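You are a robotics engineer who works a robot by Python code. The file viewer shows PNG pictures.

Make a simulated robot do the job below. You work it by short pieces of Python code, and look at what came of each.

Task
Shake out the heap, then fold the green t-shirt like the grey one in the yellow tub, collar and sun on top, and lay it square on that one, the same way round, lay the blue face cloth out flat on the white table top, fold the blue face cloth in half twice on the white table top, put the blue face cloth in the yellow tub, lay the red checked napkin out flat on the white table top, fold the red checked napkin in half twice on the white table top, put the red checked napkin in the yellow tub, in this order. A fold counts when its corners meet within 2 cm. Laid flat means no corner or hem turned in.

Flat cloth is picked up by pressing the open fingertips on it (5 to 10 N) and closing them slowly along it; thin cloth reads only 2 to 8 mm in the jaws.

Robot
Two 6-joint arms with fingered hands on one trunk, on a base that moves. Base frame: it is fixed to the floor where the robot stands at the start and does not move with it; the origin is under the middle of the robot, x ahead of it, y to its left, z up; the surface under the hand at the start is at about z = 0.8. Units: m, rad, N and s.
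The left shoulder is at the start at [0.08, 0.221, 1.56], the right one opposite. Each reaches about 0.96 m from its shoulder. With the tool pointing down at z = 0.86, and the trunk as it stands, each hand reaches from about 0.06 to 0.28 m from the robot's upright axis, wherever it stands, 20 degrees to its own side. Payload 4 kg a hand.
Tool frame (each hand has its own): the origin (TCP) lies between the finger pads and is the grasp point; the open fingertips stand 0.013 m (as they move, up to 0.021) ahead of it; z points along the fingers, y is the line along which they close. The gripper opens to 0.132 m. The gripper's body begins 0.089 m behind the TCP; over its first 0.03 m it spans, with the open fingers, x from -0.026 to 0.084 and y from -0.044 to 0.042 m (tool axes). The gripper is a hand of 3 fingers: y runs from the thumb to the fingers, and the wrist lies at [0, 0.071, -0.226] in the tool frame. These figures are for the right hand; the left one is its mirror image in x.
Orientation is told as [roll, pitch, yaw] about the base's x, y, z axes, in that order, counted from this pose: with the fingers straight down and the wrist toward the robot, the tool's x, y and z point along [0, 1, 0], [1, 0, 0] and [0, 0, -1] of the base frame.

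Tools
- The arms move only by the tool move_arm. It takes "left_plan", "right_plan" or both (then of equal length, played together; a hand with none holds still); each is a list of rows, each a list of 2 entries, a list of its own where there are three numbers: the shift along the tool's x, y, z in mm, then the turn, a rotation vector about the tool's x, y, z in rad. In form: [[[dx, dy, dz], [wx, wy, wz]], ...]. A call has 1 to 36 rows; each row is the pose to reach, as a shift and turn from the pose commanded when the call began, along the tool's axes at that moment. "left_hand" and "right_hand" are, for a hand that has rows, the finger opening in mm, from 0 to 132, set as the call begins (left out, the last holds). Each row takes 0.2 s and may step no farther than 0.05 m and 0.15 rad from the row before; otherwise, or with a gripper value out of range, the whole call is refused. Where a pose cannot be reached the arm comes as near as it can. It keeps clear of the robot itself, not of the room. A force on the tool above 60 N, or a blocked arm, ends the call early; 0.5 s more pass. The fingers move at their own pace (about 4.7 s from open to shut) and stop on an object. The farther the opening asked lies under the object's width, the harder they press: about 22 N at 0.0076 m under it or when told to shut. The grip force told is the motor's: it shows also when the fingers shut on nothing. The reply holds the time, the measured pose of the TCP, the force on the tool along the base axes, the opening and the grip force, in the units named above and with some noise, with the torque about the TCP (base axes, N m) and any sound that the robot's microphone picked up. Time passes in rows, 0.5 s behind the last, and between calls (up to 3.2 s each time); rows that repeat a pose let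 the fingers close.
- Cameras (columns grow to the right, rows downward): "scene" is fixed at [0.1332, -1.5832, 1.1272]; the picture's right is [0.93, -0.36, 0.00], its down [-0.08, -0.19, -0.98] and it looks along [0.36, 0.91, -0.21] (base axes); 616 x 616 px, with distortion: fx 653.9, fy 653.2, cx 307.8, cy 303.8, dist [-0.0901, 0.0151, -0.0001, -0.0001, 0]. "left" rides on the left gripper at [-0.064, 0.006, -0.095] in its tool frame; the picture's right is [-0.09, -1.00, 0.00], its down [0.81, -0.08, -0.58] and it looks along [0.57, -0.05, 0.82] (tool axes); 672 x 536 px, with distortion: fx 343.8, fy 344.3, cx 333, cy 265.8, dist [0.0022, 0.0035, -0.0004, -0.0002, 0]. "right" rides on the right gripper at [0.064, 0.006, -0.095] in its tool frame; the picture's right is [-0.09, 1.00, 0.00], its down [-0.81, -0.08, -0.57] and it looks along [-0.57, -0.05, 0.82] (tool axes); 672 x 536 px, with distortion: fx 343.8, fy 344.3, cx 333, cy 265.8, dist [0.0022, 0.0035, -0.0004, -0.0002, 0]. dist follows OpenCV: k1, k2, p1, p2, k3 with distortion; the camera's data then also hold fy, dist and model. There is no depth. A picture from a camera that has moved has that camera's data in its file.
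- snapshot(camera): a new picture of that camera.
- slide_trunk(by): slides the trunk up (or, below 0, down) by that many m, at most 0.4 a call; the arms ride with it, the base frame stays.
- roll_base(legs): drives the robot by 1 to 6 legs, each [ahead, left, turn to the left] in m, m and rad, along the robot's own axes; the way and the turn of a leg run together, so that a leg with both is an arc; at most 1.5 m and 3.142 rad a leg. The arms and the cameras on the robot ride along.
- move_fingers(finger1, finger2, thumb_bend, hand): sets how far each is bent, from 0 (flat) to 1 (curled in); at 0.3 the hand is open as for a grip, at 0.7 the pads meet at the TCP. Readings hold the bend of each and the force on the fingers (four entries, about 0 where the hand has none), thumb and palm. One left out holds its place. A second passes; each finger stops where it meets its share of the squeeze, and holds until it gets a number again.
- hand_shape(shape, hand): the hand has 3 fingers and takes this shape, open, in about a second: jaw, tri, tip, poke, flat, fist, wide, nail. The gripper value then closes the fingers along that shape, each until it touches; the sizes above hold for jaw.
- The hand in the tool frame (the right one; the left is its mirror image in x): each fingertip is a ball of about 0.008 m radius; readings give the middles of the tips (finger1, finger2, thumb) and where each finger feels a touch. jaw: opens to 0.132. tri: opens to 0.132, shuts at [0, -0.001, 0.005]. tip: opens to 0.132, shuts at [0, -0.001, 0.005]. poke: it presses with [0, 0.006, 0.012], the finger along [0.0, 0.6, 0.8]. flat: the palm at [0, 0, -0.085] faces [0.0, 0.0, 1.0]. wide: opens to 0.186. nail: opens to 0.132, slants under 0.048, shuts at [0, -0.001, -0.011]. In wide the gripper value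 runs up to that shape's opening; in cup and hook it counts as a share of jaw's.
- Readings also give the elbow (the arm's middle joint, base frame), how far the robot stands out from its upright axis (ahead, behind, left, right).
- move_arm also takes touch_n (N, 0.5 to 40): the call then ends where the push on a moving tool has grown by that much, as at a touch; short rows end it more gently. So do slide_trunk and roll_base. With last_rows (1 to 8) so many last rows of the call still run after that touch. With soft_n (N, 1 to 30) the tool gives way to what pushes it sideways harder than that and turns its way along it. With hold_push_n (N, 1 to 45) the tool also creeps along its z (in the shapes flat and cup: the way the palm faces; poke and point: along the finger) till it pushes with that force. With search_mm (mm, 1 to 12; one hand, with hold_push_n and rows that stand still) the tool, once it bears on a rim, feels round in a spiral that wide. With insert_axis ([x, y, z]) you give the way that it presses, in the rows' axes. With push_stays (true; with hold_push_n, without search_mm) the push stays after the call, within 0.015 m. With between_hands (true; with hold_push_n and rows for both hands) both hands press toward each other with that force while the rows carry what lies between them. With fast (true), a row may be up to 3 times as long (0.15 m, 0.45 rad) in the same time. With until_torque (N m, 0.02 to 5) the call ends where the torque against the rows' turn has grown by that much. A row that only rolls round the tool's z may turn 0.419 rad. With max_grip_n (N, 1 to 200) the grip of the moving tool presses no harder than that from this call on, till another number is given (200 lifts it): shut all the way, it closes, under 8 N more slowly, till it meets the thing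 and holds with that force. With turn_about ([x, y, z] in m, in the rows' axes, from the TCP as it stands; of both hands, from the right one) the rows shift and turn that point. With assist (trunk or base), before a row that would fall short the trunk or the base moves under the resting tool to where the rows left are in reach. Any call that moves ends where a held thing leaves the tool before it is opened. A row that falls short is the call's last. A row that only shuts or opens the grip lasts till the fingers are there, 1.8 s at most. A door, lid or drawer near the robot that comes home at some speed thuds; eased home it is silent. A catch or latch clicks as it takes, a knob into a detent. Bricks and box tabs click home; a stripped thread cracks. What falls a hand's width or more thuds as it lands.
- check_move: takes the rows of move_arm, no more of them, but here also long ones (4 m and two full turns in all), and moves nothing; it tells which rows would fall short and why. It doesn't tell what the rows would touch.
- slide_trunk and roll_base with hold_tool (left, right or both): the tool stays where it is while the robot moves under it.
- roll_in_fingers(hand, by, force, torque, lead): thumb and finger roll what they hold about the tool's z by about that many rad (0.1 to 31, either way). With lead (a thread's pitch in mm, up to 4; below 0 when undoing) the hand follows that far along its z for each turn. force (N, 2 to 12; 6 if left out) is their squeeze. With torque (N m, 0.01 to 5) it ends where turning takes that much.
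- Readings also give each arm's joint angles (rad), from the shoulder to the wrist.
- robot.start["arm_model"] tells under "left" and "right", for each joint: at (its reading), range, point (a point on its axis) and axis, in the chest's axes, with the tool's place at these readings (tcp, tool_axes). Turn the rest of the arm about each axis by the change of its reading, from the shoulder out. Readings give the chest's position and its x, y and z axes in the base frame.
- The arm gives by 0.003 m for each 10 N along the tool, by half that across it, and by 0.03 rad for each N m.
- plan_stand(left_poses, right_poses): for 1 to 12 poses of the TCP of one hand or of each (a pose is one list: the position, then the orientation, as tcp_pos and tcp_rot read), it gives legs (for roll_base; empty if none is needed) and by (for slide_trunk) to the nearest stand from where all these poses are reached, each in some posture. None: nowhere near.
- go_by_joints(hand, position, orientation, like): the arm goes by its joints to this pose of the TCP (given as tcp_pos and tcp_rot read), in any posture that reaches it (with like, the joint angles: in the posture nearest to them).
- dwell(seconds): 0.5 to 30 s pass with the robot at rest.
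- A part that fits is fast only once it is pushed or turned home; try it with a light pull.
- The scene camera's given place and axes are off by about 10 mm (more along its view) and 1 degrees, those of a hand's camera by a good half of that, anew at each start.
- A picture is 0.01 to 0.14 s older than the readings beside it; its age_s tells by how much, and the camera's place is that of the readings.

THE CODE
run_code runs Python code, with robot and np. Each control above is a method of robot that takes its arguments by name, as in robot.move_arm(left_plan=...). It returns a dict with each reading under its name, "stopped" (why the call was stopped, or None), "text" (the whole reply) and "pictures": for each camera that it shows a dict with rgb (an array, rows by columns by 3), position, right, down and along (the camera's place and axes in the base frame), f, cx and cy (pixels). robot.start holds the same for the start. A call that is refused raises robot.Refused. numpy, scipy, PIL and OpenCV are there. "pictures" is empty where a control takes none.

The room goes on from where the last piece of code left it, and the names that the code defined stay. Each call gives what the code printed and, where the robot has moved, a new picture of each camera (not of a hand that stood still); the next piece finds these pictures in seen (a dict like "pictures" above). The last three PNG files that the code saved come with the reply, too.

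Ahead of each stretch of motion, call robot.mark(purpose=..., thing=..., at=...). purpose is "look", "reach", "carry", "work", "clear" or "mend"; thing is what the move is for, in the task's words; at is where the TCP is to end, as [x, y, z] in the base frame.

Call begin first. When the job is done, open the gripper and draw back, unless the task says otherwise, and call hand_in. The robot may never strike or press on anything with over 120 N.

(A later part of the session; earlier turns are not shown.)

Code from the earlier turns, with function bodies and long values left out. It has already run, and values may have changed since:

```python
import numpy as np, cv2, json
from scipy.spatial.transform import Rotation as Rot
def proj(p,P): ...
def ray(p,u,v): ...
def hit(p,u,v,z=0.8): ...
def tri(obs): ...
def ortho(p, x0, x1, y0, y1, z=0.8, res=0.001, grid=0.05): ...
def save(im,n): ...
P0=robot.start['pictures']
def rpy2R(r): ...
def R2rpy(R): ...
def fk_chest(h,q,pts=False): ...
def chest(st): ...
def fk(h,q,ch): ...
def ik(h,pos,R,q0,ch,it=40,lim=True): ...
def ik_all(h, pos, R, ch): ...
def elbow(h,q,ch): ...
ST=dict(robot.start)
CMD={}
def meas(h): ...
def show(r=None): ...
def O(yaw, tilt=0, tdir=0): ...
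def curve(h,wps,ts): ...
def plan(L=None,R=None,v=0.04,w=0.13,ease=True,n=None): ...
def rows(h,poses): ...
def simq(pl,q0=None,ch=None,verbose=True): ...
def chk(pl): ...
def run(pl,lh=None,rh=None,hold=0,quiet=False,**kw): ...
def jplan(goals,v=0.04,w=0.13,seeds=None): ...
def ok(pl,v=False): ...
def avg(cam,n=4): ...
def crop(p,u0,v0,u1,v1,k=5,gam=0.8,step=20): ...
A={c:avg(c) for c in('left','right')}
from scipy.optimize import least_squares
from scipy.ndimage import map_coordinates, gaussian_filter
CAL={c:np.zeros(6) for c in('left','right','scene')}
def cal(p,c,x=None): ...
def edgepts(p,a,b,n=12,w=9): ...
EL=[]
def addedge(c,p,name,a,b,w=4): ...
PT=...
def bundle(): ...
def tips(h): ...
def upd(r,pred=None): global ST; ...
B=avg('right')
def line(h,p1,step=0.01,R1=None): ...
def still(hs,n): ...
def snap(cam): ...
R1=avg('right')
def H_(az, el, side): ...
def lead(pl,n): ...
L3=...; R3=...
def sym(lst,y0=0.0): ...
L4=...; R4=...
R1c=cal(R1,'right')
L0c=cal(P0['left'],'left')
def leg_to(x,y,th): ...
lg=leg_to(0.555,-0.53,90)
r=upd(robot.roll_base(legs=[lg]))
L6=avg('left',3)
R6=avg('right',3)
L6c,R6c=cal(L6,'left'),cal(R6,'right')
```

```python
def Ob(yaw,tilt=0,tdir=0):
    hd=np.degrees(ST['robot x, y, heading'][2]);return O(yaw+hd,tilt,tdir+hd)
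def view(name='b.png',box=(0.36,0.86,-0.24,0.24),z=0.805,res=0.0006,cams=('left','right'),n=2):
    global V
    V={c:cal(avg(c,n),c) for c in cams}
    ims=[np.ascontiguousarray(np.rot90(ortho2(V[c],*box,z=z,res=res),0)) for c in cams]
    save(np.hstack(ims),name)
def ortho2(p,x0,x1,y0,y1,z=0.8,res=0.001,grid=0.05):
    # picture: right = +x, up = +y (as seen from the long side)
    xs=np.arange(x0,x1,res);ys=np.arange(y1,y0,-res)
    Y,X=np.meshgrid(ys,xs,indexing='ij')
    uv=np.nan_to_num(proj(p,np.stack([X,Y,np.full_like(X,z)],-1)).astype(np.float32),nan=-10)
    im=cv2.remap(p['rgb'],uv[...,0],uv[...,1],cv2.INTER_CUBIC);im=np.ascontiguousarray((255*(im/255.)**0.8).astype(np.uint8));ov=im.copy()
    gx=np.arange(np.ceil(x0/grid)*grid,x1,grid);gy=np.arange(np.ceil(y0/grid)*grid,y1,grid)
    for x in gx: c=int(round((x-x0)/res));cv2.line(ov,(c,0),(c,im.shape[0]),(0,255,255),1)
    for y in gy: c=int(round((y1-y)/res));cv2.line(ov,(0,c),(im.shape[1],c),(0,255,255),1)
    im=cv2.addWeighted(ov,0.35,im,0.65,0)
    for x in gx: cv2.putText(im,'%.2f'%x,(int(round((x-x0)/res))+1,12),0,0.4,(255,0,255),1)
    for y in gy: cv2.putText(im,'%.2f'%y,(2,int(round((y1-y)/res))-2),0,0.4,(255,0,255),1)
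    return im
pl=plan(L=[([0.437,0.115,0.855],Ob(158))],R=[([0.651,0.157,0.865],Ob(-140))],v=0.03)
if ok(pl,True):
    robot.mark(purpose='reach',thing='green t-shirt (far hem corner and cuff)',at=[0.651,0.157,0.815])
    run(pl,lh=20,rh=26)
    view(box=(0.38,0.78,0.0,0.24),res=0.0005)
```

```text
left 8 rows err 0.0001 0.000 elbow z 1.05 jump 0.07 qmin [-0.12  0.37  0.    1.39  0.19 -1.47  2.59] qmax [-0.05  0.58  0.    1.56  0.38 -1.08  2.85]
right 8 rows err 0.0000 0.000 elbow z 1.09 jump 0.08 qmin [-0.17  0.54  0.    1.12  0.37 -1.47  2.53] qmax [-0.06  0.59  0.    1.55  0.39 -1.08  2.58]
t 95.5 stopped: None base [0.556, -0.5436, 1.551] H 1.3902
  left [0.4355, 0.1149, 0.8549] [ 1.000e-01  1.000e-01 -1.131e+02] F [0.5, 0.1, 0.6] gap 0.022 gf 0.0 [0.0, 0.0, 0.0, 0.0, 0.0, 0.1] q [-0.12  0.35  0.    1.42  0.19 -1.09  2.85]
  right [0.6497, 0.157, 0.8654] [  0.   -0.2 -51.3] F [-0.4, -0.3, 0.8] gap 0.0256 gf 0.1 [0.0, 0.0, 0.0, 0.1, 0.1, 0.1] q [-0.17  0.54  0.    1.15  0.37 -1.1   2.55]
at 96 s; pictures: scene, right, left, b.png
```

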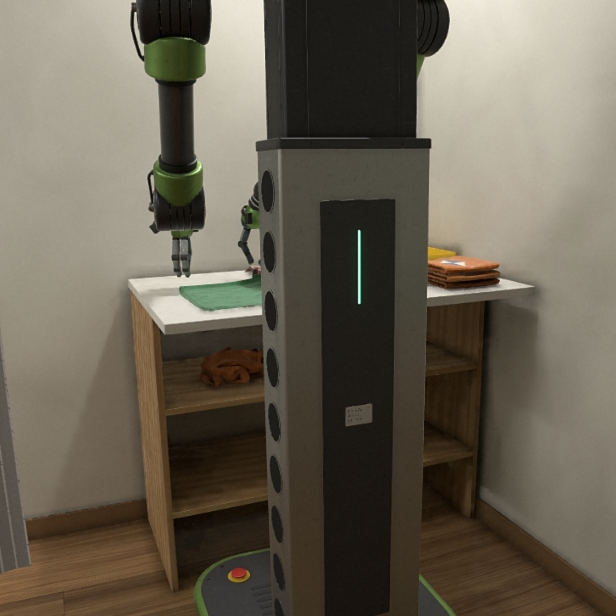

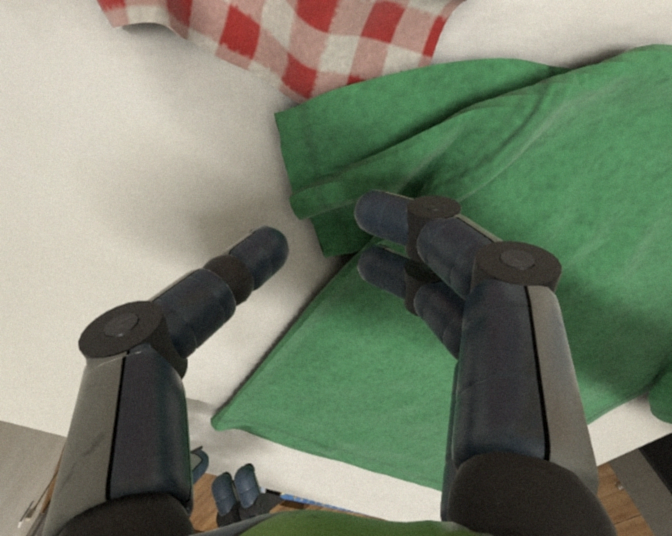

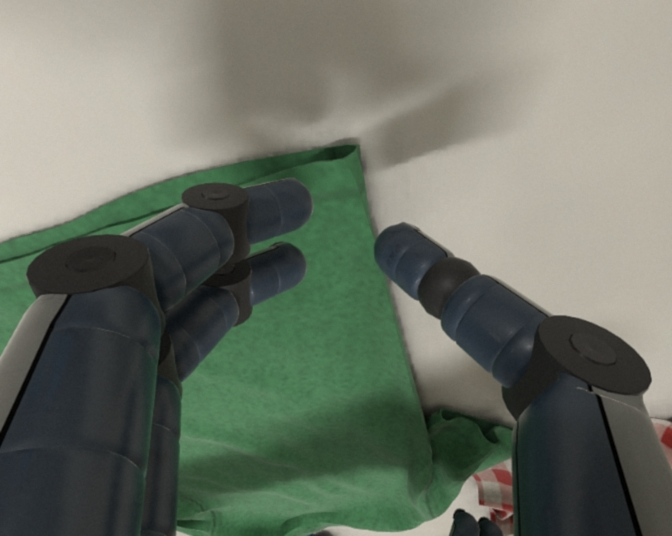

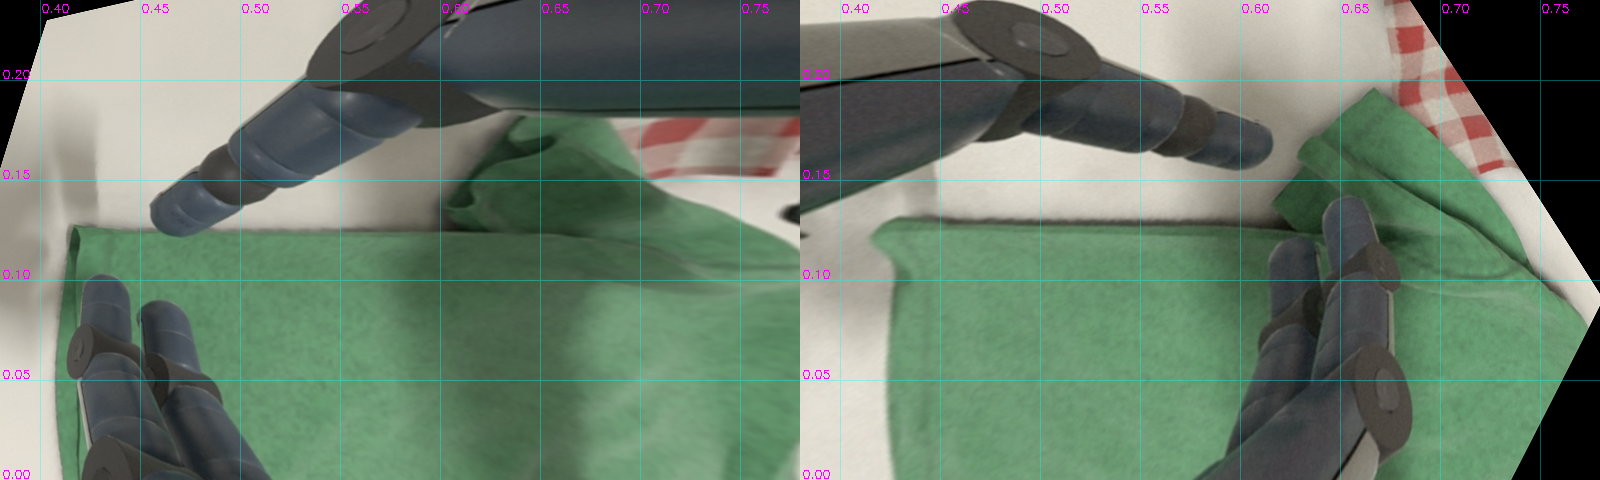

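```python
def pinch(pts,push=5,z=0.8175,n=6):
    hs=list(pts);A_={h:[([*pts[h][:2],z+0.016],None),([*pts[h][:2],z],None)] for h in hs}
    pl=plan(L=A_.get('left'),R=A_.get('right'),v=0.015);run(pl,quiet=True)
    run(still(hs,2),hold_push_n=push)
    global PRE;PRE={h:snap(h) for h in hs}
    run(still(hs,n),lh=0 if 'left' in hs else None,rh=0 if 'right' in hs else None,hold_push_n=push)
    save(np.hstack([PRE[h]['rgb'] for h in hs]),'a.png')
pinch({'left':(0.442,0.116),'right':(0.651,0.166)})
```

```text
t 98.0 stopped: None base [0.556, -0.5436, 1.551] H 1.3902
  left [0.4422, 0.1158, 0.8164] [ 1.000e-01  1.000e-01 -1.131e+02] F [0.5, -0.4, 2.0] gap 0.022 gf 0.1 [0.0, 0.0, 0.0, 0.0, 0.0, 0.0] q [-0.13  0.36  0.    1.3   0.19 -0.98  2.84]
  right [0.6511, 0.1663, 0.816] [  0.   -0.2 -51.4] F [-0.1, -1.1, 4.4] gap 0.0254 gf 0.0 [0.0, 0.1, 0.0, 0.0, 0.0, 0.1] q [-0.16  0.59  0.    0.93  0.41 -0.93  2.46]
t 101.2 stopped: None base [0.556, -0.5436, 1.551] H 1.3902
  left [0.4425, 0.1161, 0.8163] [   0.     0.2 -113.1] F [0.5, -0.5, 4.4] gap 0.0 gf 22.0 [0.1, 0.0, 0.1, 0.0, 0.0, 0.0] q [-0.14  0.36  0.    1.3   0.19 -0.98  2.84]
  right [0.6512, 0.1668, 0.8157] [  0.   -0.1 -51.4] F [0.1, -1.5, 5.5] gap 0.0 gf 21.9 [0.0, 0.1, 0.0, 0.0, 0.1, 0.1] q [-0.16  0.59  0.    0.92  0.42 -0.93  2.46]
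at 101 s; pictures: scene, right, left, a.png
```

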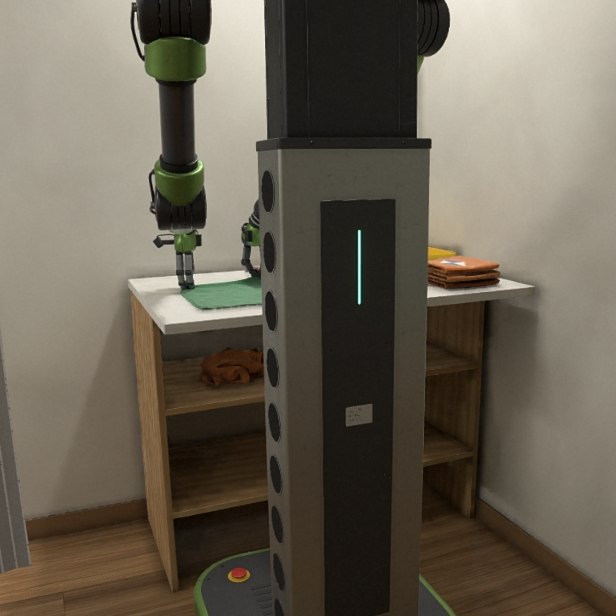

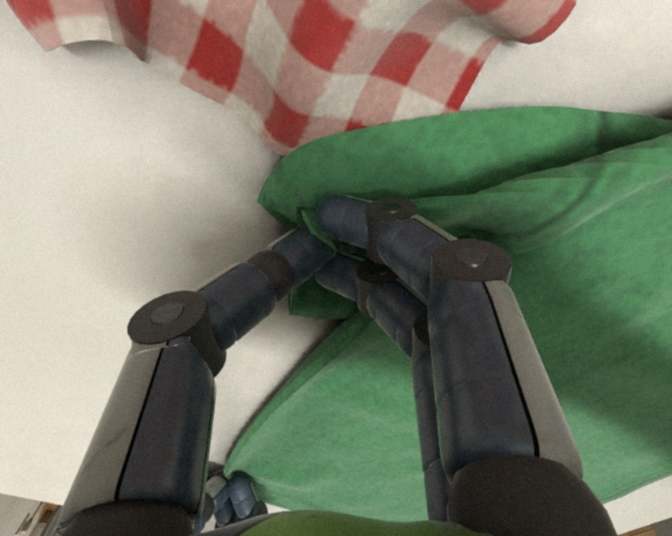

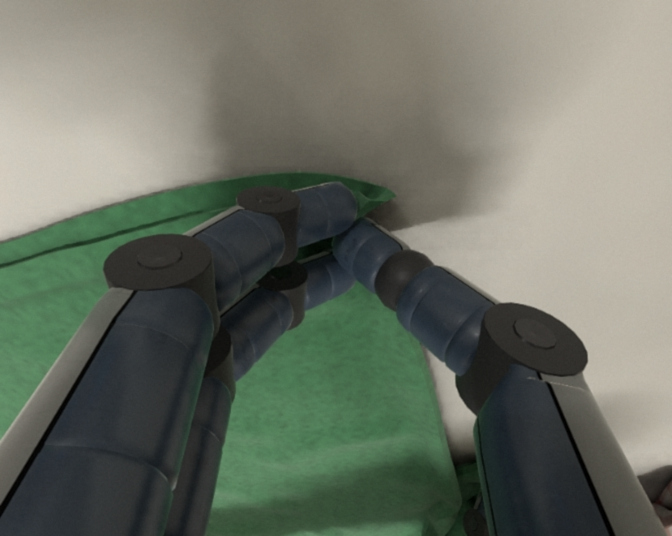

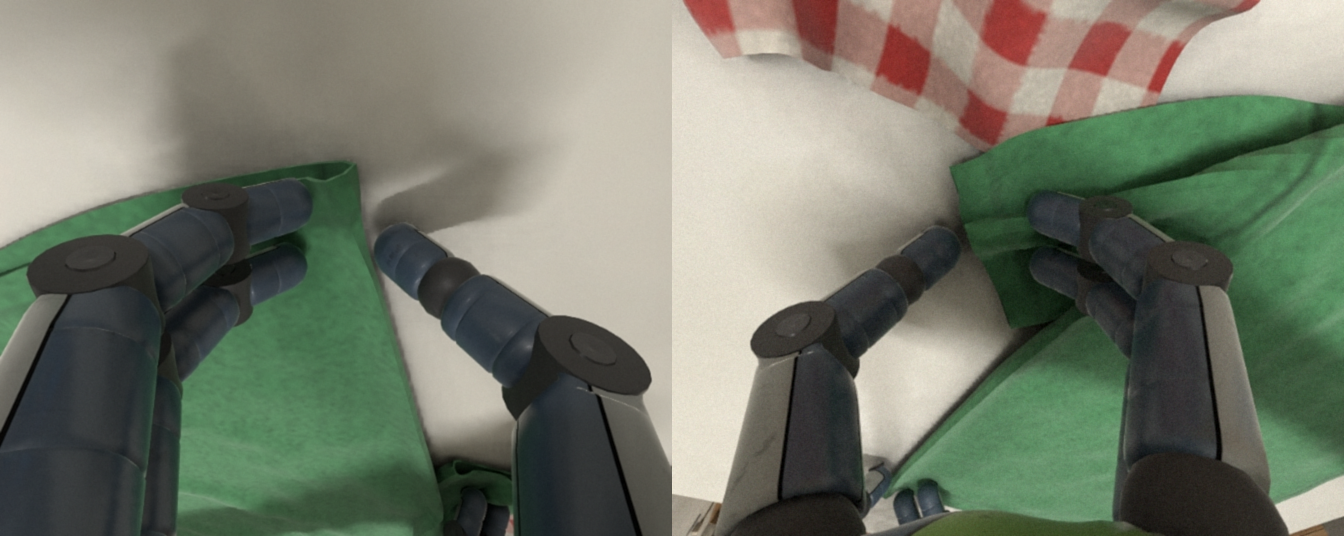

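```python
robot.mark(purpose='work',thing='green t-shirt (fold far side in)',at=[0.67,0.09,0.885])
pl=plan(L=[([0.442,0.108,0.838],Ob(158,4)),([0.442,0.085,0.853],Ob(158,14))],R=[([0.657,0.15,0.855],Ob(-143,4)),([0.67,0.095,0.888],Ob(-150,14))],v=0.018,w=0.06)
if ok(pl):
    run(pl)
```

```text
t 103.5 stopped: None base [0.556, -0.5436, 1.551] H 1.3902
  left [0.4419, 0.0858, 0.8506] [  -5.1   12.8 -113.6] F [0.7, 0.3, 0.5] gap 0.0 gf 21.9 [0.1, 0.0, 0.0, 0.0, 0.0, 0.0] q [-0.16  0.13  0.    1.64  0.16 -0.86  2.84]
  right [0.6703, 0.0941, 0.8858] [  6.9  12.2 -60.2] F [0.0, -0.5, 0.0] gap 0.0 gf 22.5 [0.0, 0.0, 0.0, 0.0, 0.0, 0.1] q [-0.18  0.19  0.    1.67  0.23 -0.97  2.71]
at 104 s; pictures: scene, right, left
```

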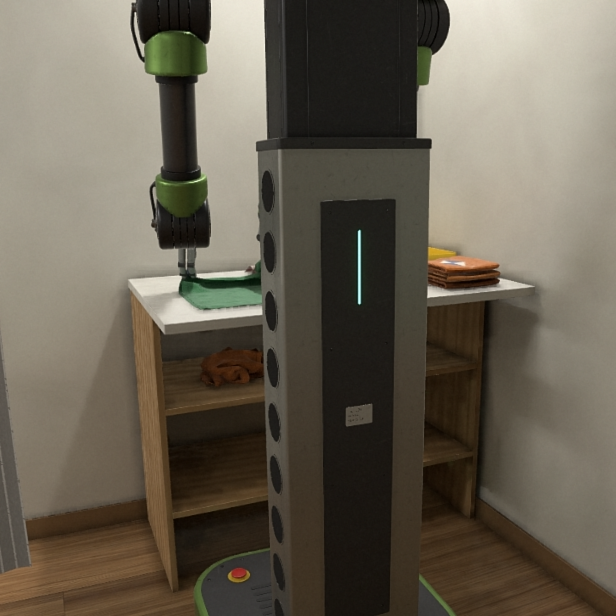

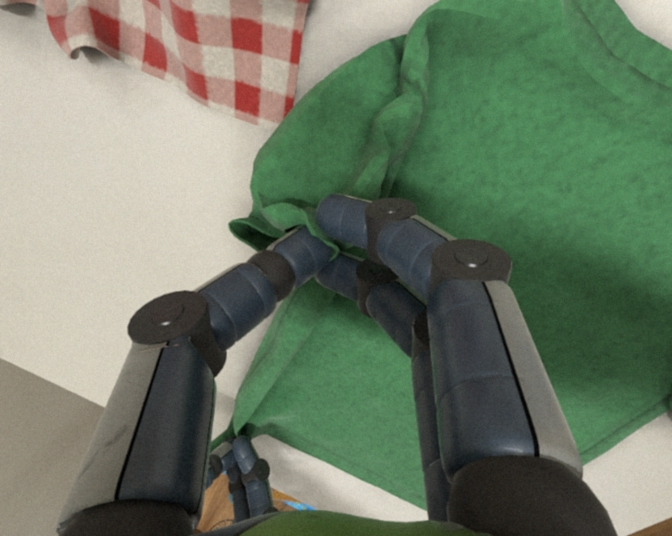

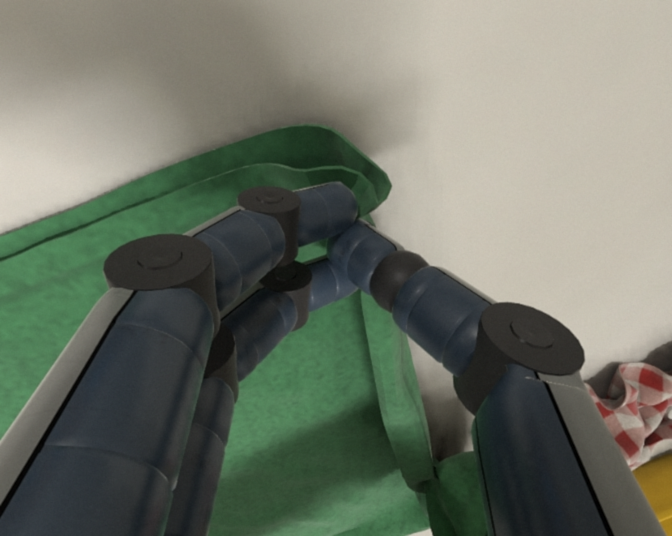

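```python
robot.mark(purpose='work',thing='green t-shirt (fold far side in)',at=[0.683,0.0,0.832])
pl=plan(L=[([0.442,0.05,0.848],Ob(158,26)),([0.442,0.024,0.828],Ob(158,35))],R=[([0.678,0.035,0.872],Ob(-156,26)),([0.683,0.0,0.832],Ob(-160,35))],v=0.018,w=0.06)
if ok(pl,True):
    run(pl)
    view(box=(0.38,0.82,-0.1,0.2),res=0.0005,z=0.812)
```

```text
left 9 rows err 0.0001 0.000 elbow z 1.01 jump 0.09 qmin [-0.23 -0.19  0.    1.64  0.09 -0.83  2.82] qmax [-0.16  0.12  0.    1.78  0.16 -0.29  2.84]
right 9 rows err 0.0085 0.092 elbow z 1.01 jump 0.12 qmin [-0.28 -0.23  0.    1.68 -0.15 -0.94  2.72] qmax [-0.18  0.17  0.    1.86  0.22 -0.29  3.  ]
t 106.4 stopped: None base [0.556, -0.5436, 1.551] H 1.3902
  left [0.4418, 0.0233, 0.8278] [ -14.4   32.  -117.1] F [1.4, -0.1, 0.3] gap 0.0 gf 21.8 [0.0, 0.1, 0.0, 0.0, 0.0, 0.1] q [-0.23 -0.2   0.    1.76  0.08 -0.29  2.84]
  right [0.6854, 0.0008, 0.8324] [ 13.4  32.7 -66.7] F [0.5, -1.1, -0.6] gap 0.0 gf 22.1 [0.0, 0.0, 0.0, 0.1, 0.0, 0.0] q [-0.26 -0.24  0.    1.82 -0.08 -0.28  3.02]
at 106 s; pictures: scene, right, left, b.png
```

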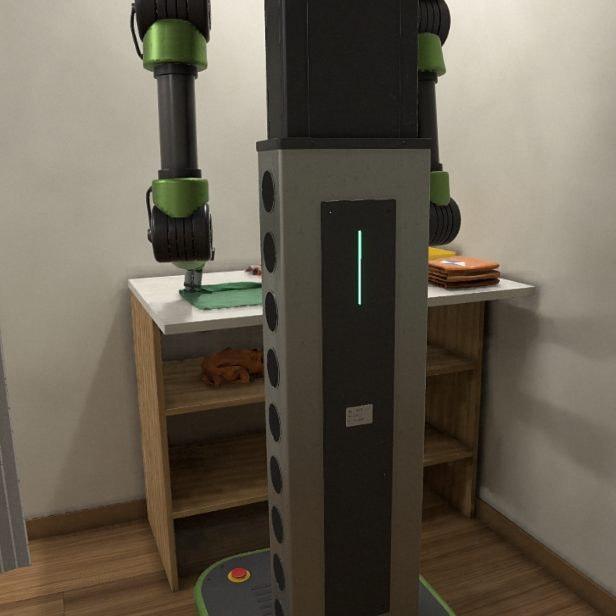

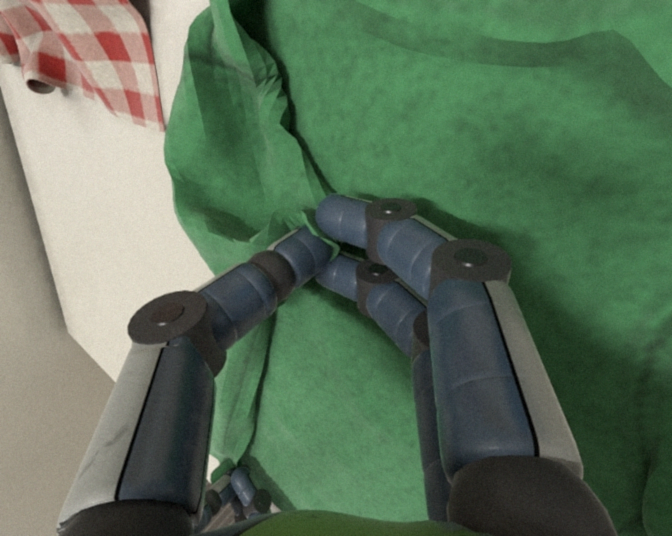

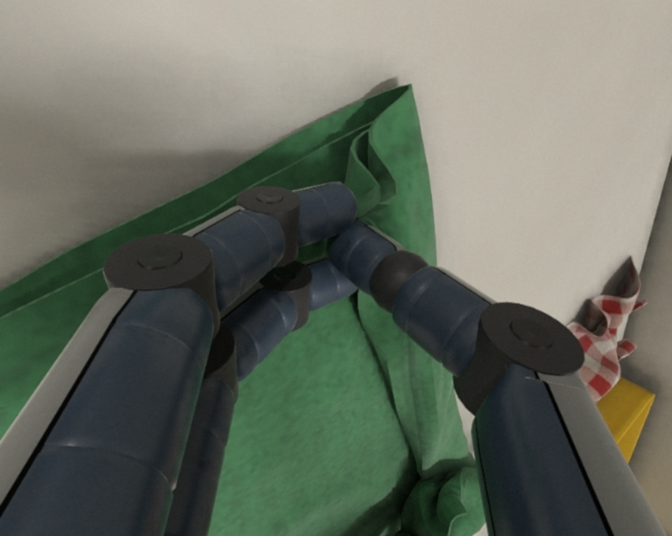

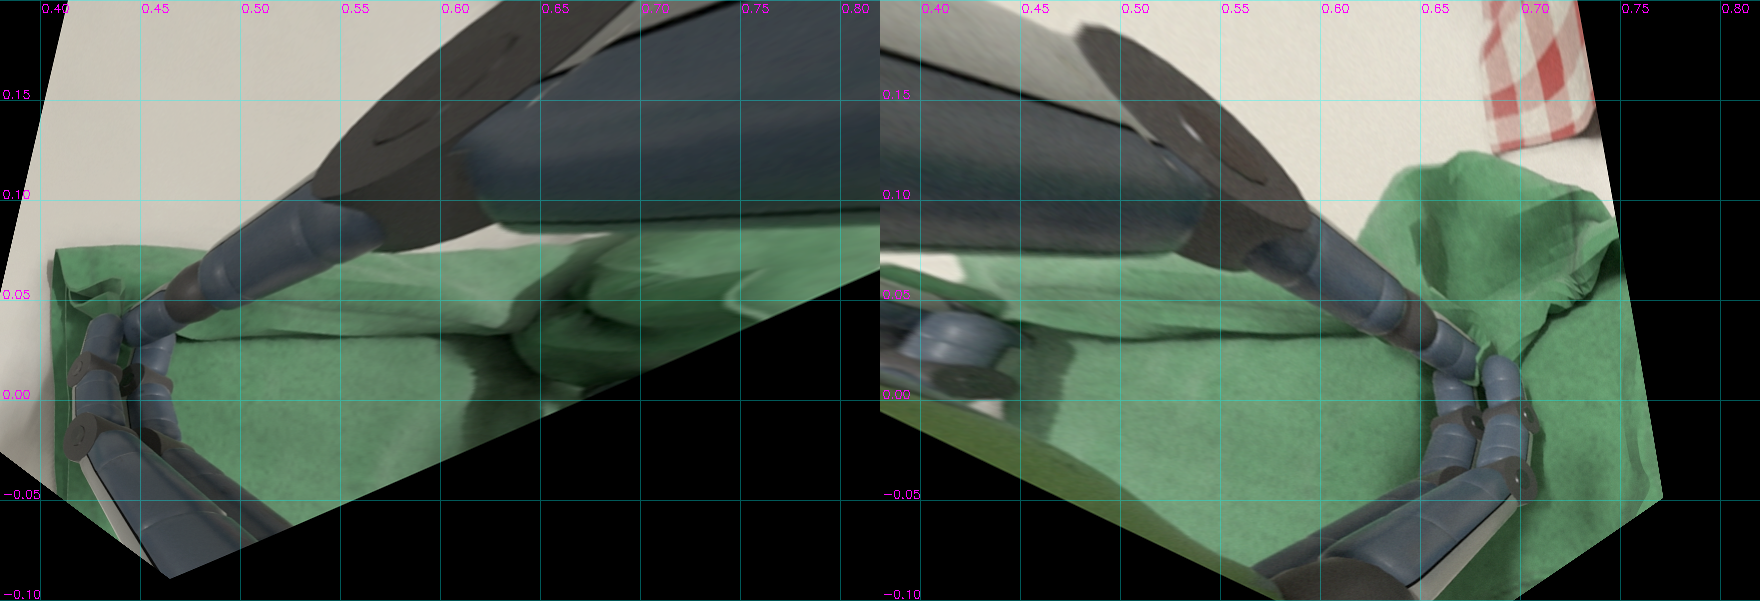

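```python
pl=plan(L=[([0.44,0.016,0.826],Ob(158,35))],R=[([0.664,-0.022,0.83],Ob(-148,33))],v=0.012,w=0.06)
if ok(pl,True):
    run(pl)
    view(box=(0.38,0.82,-0.1,0.2),res=0.0005,z=0.812)
```

```text
left 6 rows err 0.0001 0.000 elbow z 1.02 jump 0.02 qmin [-0.23 -0.21  0.    1.75  0.09 -0.29  2.81] qmax [-0.23 -0.19  0.    1.76  0.1  -0.28  2.82]
right 6 rows err 0.0001 0.000 elbow z 1.02 jump 0.09 qmin [-0.3  -0.26  0.    1.8  -0.04 -0.38  2.65] qmax [-0.26 -0.23  0.    1.85  0.17 -0.29  2.97]
t 108.1 stopped: None base [0.556, -0.5436, 1.551] H 1.3902
  left [0.4402, 0.0161, 0.8257] [ -15.    32.3 -117.8] F [1.0, -0.7, 0.1] gap 0.0 gf 21.8 [0.1, 0.0, 0.1, 0.0, 0.0, 0.0] q [-0.23 -0.22  0.    1.77  0.1  -0.27  2.81]
  right [0.6618, -0.0221, 0.8294] [ 19.2  27.3 -54.8] F [1.6, -0.9, -0.9] gap 0.0 gf 22.2 [0.0, 0.1, 0.0, 0.0, 0.0, 0.0] q [-0.32 -0.27  0.    1.86  0.1  -0.38  2.72]
at 108 s; pictures: scene, right, left, b.png
```

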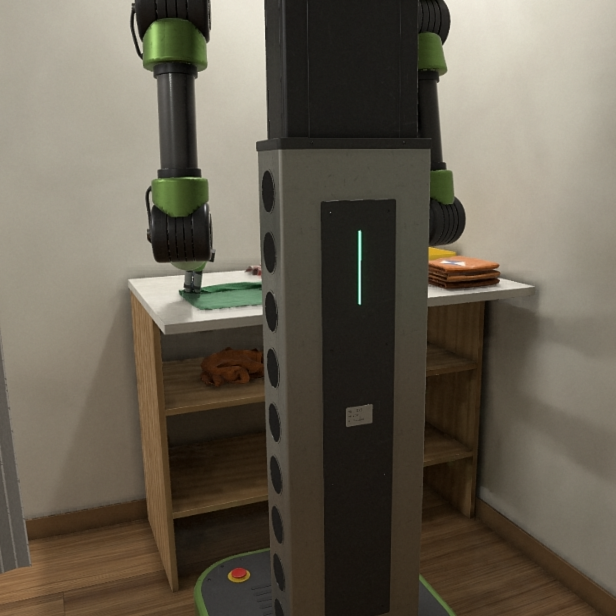

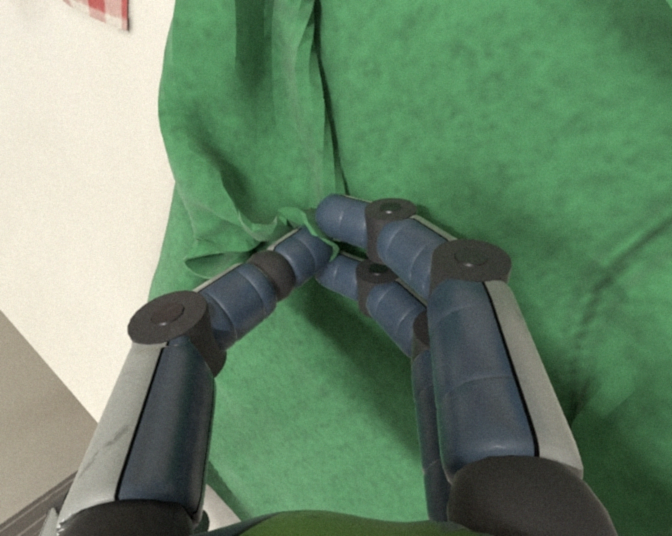

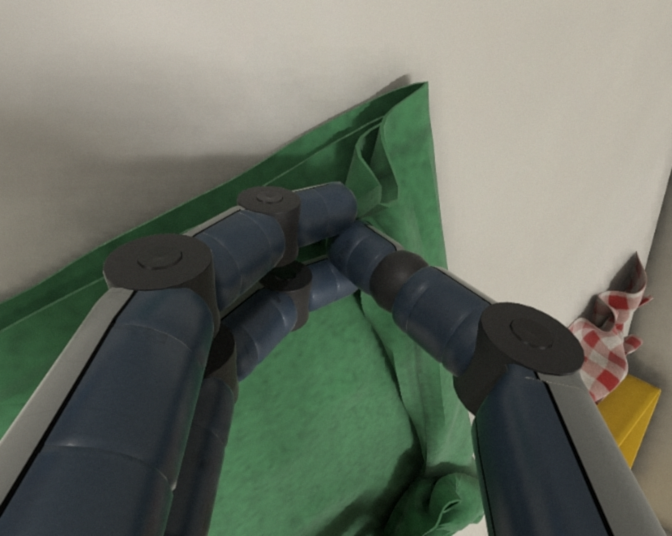

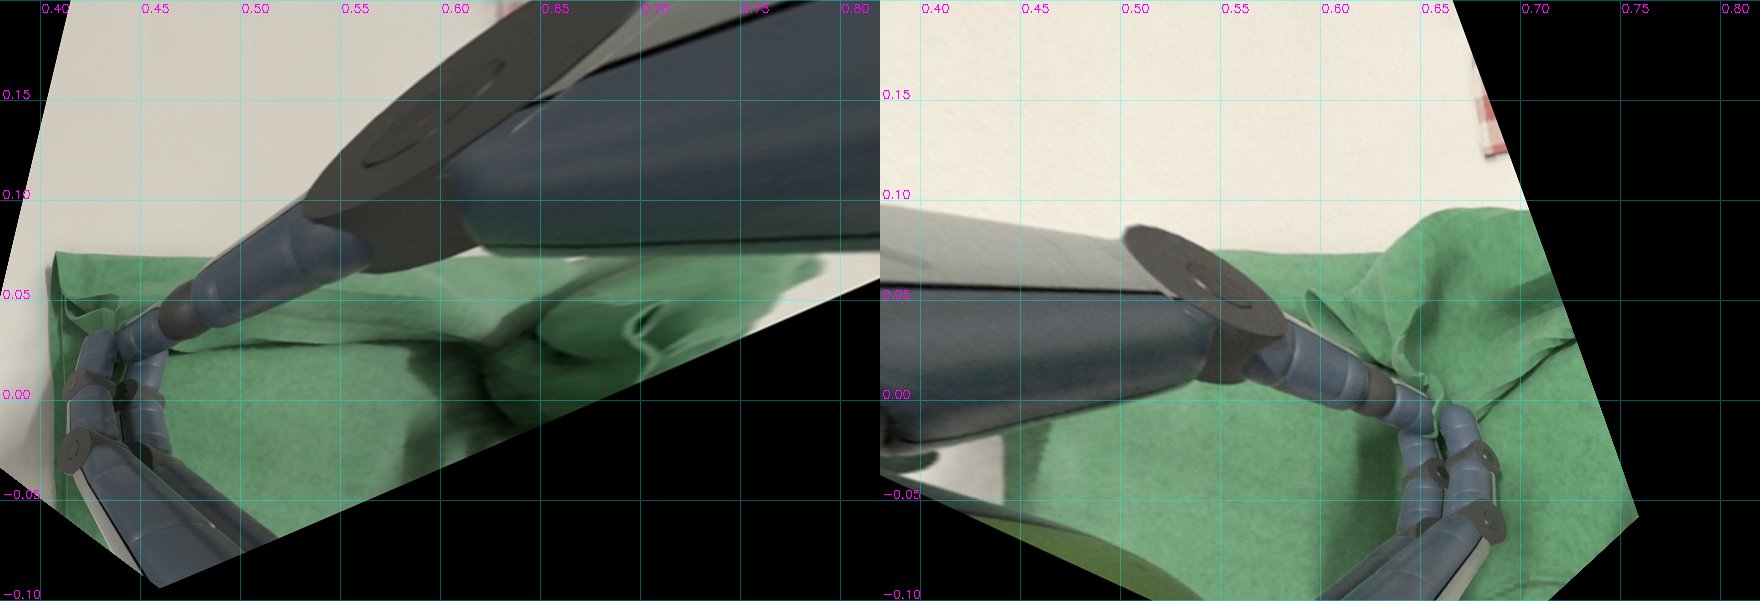

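```python
def chain(*parts):
    keep=dict(CMD);out=None
    for f in parts:
        p=f()
        for h in p: CMD[h]=p[h][-1]
        out=p if out is None else {h:out[h]+p[h] for h in p}
    CMD.update(keep);return out
robot.mark(purpose='clear',thing='green t-shirt',at=[0.70,-0.07,0.99])
pl=chain(lambda:plan(L=[([0.44,0.004,0.829],None)],R=[([0.662,-0.034,0.833],None)],n=5,ease=False),
         lambda:plan(L=[([0.44,-0.02,0.85],Ob(157,30)),([0.43,-0.05,0.99],Ob(158,0))],R=[([0.665,-0.058,0.853],Ob(-148,28)),([0.74,-0.05,0.99],Ob(-158,0))],v=0.03))
if ok(pl,True):
    run(pl,lh=24,rh=28)
    view(box=(0.38,0.84,-0.24,0.16),res=0.0006,z=0.808)
```

```text
left 14 rows err 0.0000 0.000 elbow z 1.01 jump 0.22 qmin [-0.24 -0.27  0.    1.77  0.06 -1.6   2.8 ] qmax [-0.17  0.08  0.    2.2   0.14 -0.27  2.98]
right 14 rows err 0.0002 0.000 elbow z 1.01 jump 0.21 qmin [-0.33 -0.32  0.    1.85  0.08 -1.61  2.71] qmax [-0.05  0.08  0.    2.2   0.21 -0.38  2.9 ]
t 112.3 stopped: None base [0.556, -0.5436, 1.551] H 1.3902
  left [0.4302, -0.0497, 0.9898] [-3.000e-01 -1.000e-01 -1.131e+02] F [0.9, 0.1, -0.3] gap 0.0248 gf 0.2 [0.0, 0.1, 0.0, 0.1, 0.0, 0.0] q [-0.18  0.07  0.    2.22  0.13 -1.61  2.98]
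  right [0.7394, -0.0499, 0.9895] [  0.2   0.2 -68.9] F [-0.2, -0.5, -0.1] gap 0.029 gf 0.0 [0.0, 0.1, 0.0, 0.0, 0.0, 0.0] q [-0.06  0.07  0.    2.22  0.21 -1.61  2.89]
at 112 s; pictures: scene, right, left, b.png
```

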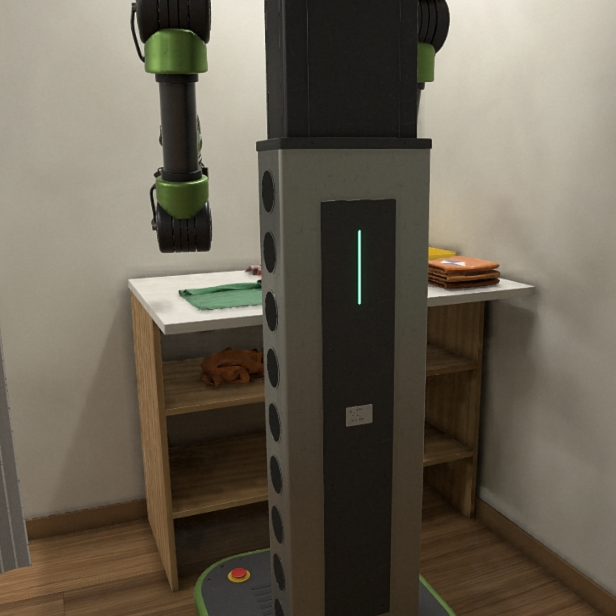

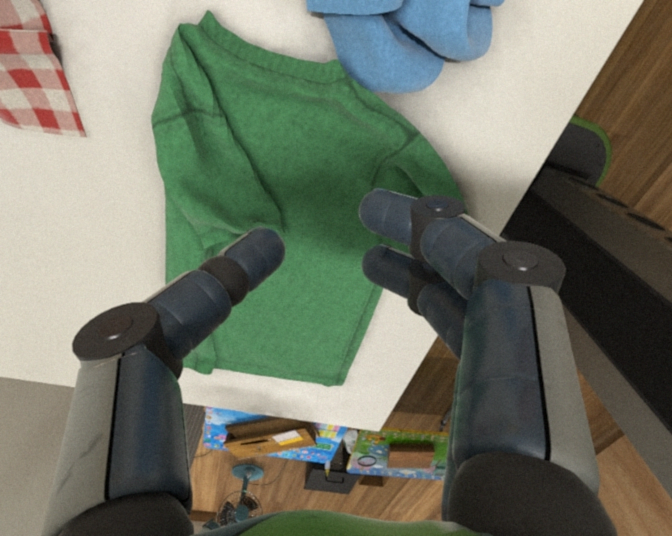

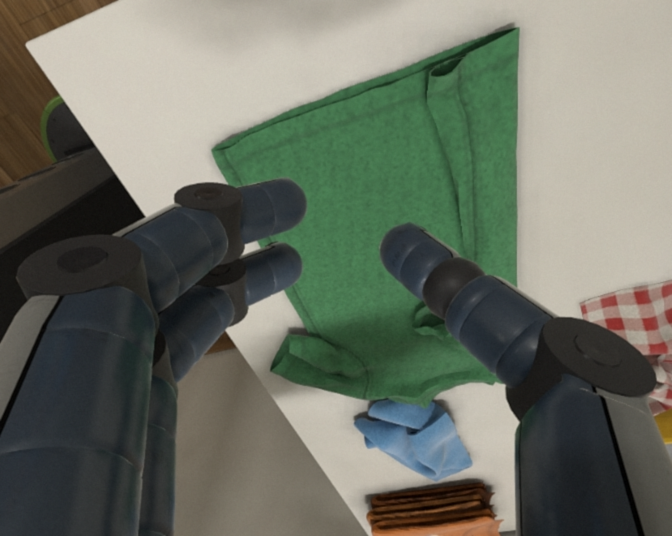

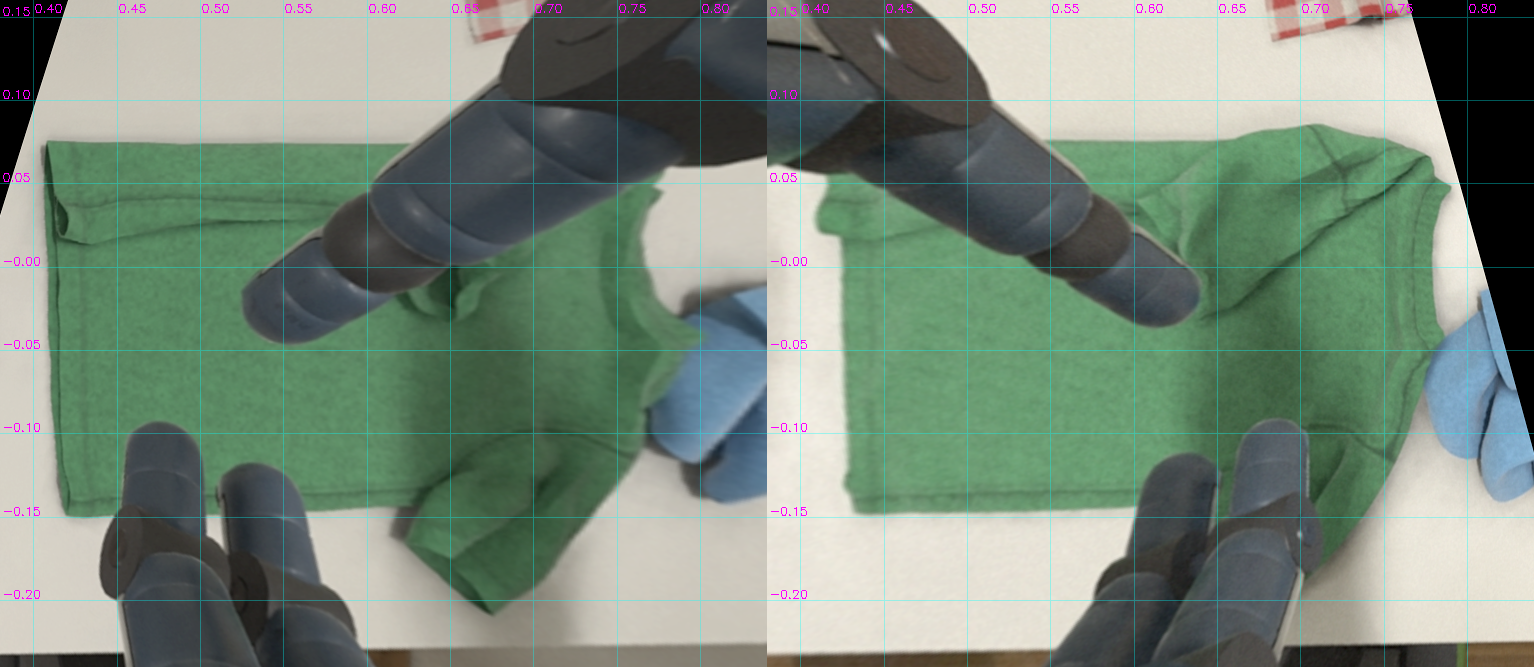

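```python
RAW=[('left',P0['left']),('right',P0['right']),('left',A['left']),('right',A['right']),('right',R1),('left',L4),('right',R4),('left',L6),('right',R6),('left',L3),('right',R3)]
RAW+=[(c,avg(c,2)) for c in('left','right')]
TB=np.array([0.8,0.3199,-0.2462,0.377,0.0141])
def autoedge(c,p):
    z,xn,yr,yb,th=TB;ex=np.array([np.cos(th),np.sin(th),0]);ey=np.array([-np.sin(th),np.cos(th),0]);q=cal(p,c);out=[]
    g=gaussian_filter(p['rgb'].astype(float),(0.8,0.8,0))
    for nm,a,b,inw in(('N',xn*ex+yr*ey,xn*ex+yb*ey,ex),('R',xn*ex+yr*ey,1.25*ex+yr*ey,ey)):
        pts=[]
        for t in np.linspace(0.02,0.98,40):
            X=a+(b-a)*t+[0,0,z];uv=proj(q,X);d=proj(q,X+(b-a)*0.001)-uv
            if not np.all(np.isfinite(uv)) or not(12<uv[0]<660 and 12<uv[1]<524):continue
            if (X-q['position'])@inw>0: continue  # side face would be seen
            d/=np.linalg.norm(d);nn=np.array([-d[1],d[0]])
            if (proj(q,X+inw*0.002)-uv)@nn<0: nn=-nn
            s_=np.arange(-9,9,0.1);pr=np.mean([[map_coordinates(g[...,k],(uv+o*d+s_[:,None]*nn)[:,::-1].T,order=1) for k in range(3)] for o in(-2,0,2)],0)
            i_,o_=pr[:,-1],pr[:,0]
            if i_.min()<120 or i_.max()-i_.min()>35 or not(o_[0]>o_[2]+18) or i_[2]-o_[2]<60: continue
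            b_=pr[2];lv=(b_[:15].mean()+b_[-15:].mean())/2;k=np.where(b_>lv)[0][0]
            pts.append(uv+s_[k]*nn)
        if len(pts)>=2: pts=np.array(pts);out.append((c,p,nm,pts[np.linspace(0,len(pts)-1,min(6,len(pts))).astype(int)]))
    return out
def bundle2():
    global TB
    E=[e for c,p in RAW for e in autoedge(c,p)]+[(c,p,n,q[[1,6,10]]) for c,p,n,q in EL if n=='B']
    X0=[tri([(cal(p,c),u,v) for c,p,u,v in o])[0] for o in PT]
    def res(x):
        C={'left':x[:6],'right':x[6:12],'scene':x[12:18]};z,xn,yr,yb,th=x[18:23];r=[]
        for c,sg in(('left',[.007]*3+[.004]*3),('right',[.007]*3+[.004]*3),('scene',[.012]*3+[.01]*3)): r+=list(C[c]/sg)
        r+=[(z-0.8005)/0.0007,th/0.02]
        ex=np.array([np.cos(th),np.sin(th),0]);ey=np.array([-np.sin(th),np.cos(th),0])
        for c,p,nm,pts in E:
            q=cal(p,c,C[c]);e,val={'N':(ex,xn),'R':(ey,yr),'B':(ey,yb)}[nm];e2=np.cross([0,0,1],e)
            n_=np.cross(e2,e*val+[0,0,z]-q['position']);n_/=np.linalg.norm(n_)
            for u,v in pts: r.append(ray(q,u,v)@n_*343/(2 if nm=='B' else 1))
        for i,o in enumerate(PT):
            for c,p,u,v in o: r+=list(proj(cal(p,c,C[c]),x[23+3*i:26+3*i])-[u,v])
        return np.array(r)
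    x0=np.r_[CAL['left'],CAL['right'],CAL['scene'],TB,np.ravel(X0)]
    print('before',np.sqrt(np.mean(res(x0)[20:]**2)),len(E))
    so=least_squares(res,x0,loss='soft_l1',x_scale=0.01,max_nfev=30)
    for i,c in enumerate(('left','right','scene')): CAL[c]=so.x[6*i:6*i+6];print(c,np.degrees(CAL[c][:3]).round(2),(CAL[c][3:]*1000).round(1))
    TB=so.x[18:23];print(TB.round(4),'rms',np.sqrt(np.mean(so.fun[20:]**2)),np.abs(so.fun[20:]).max())
PT[1].append(('right',B,251,197));PT[2].append(('right',B,351,166))
bundle2()
view(box=(0.38,0.84,-0.24,0.16),res=0.0006,z=0.804)
```

```text
before 1.4579070646889745 25
left [ 0.01  0.2  -1.04] [-4.   2.2  7.4]
right [0.18 0.02 0.1 ] [  4.    4.4 -12.3]
scene [ 0.09 -0.44  0.04] [-2.9  0.  -0.8]
[ 0.8002  0.317  -0.2506  0.3762  0.0185] rms 0.256162947666085 1.31717675328332
at 112 s; pictures: b.png
```

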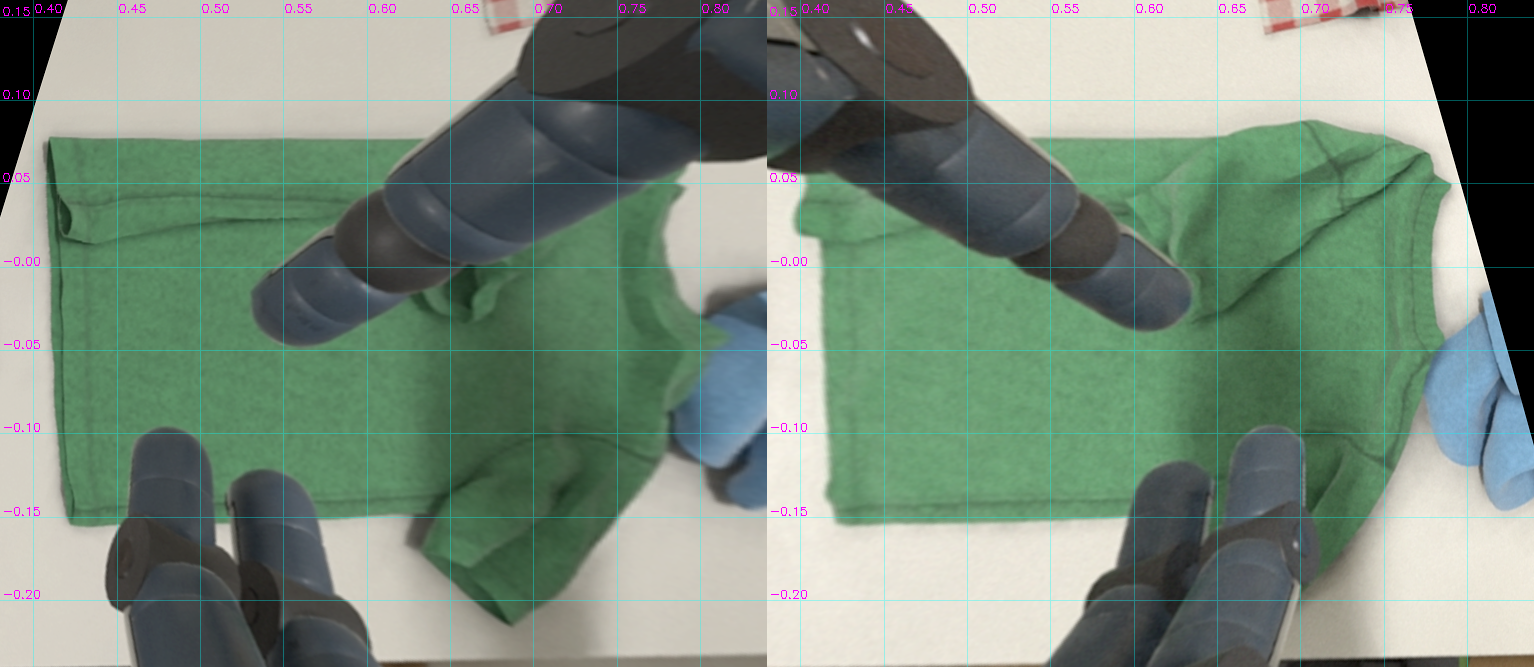

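```python
pl=plan(L=[([0.441,-0.135,0.90],Ob(146)),([0.441,-0.143,0.85],Ob(144))],R=[([0.70,-0.17,0.91],Ob(-138)),([0.691,-0.191,0.855],Ob(-132))],v=0.03)
if ok(pl,True):
    robot.mark(purpose='reach',thing='green t-shirt (near hem corner and sleeve)',at=[0.691,-0.191,0.816])
    run(pl,lh=24,rh=24)
    view(box=(0.38,0.78,-0.25,-0.05),res=0.0005,z=0.804)
```

```text
left 9 rows err 0.0001 0.000 elbow z 1.01 jump 0.07 qmin [-0.22 -0.3   0.    2.14  0.14 -1.59  2.71] qmax [-0.18  0.05  0.    2.28  0.28 -1.2   2.97]
right 9 rows err 0.0001 0.000 elbow z 1.01 jump 0.08 qmin [-0.17 -0.4   0.    2.22  0.22 -1.61  2.47] qmax [-0.06  0.05  0.    2.35  0.43 -1.27  2.88]
t 114.7 stopped: None base [0.556, -0.5436, 1.551] H 1.3902
  left [0.442, -0.1433, 0.8504] [ 2.000e-01 -1.000e-01 -1.271e+02] F [0.6, -0.2, 0.5] gap 0.0248 gf 0.0 [0.0, 0.0, 0.0, 0.0, 0.0, 0.1] q [-0.22 -0.3   0.    2.14  0.28 -1.2   2.72]
  right [0.6904, -0.1915, 0.8558] [  0.   -0.1 -43.3] F [0.1, -0.8, -0.1] gap 0.0241 gf 0.0 [0.0, 0.1, 0.0, 0.1, 0.1, 0.0] q [-0.18 -0.41  0.    2.24  0.42 -1.27  2.48]
at 115 s; pictures: scene, right, left, b.png
```

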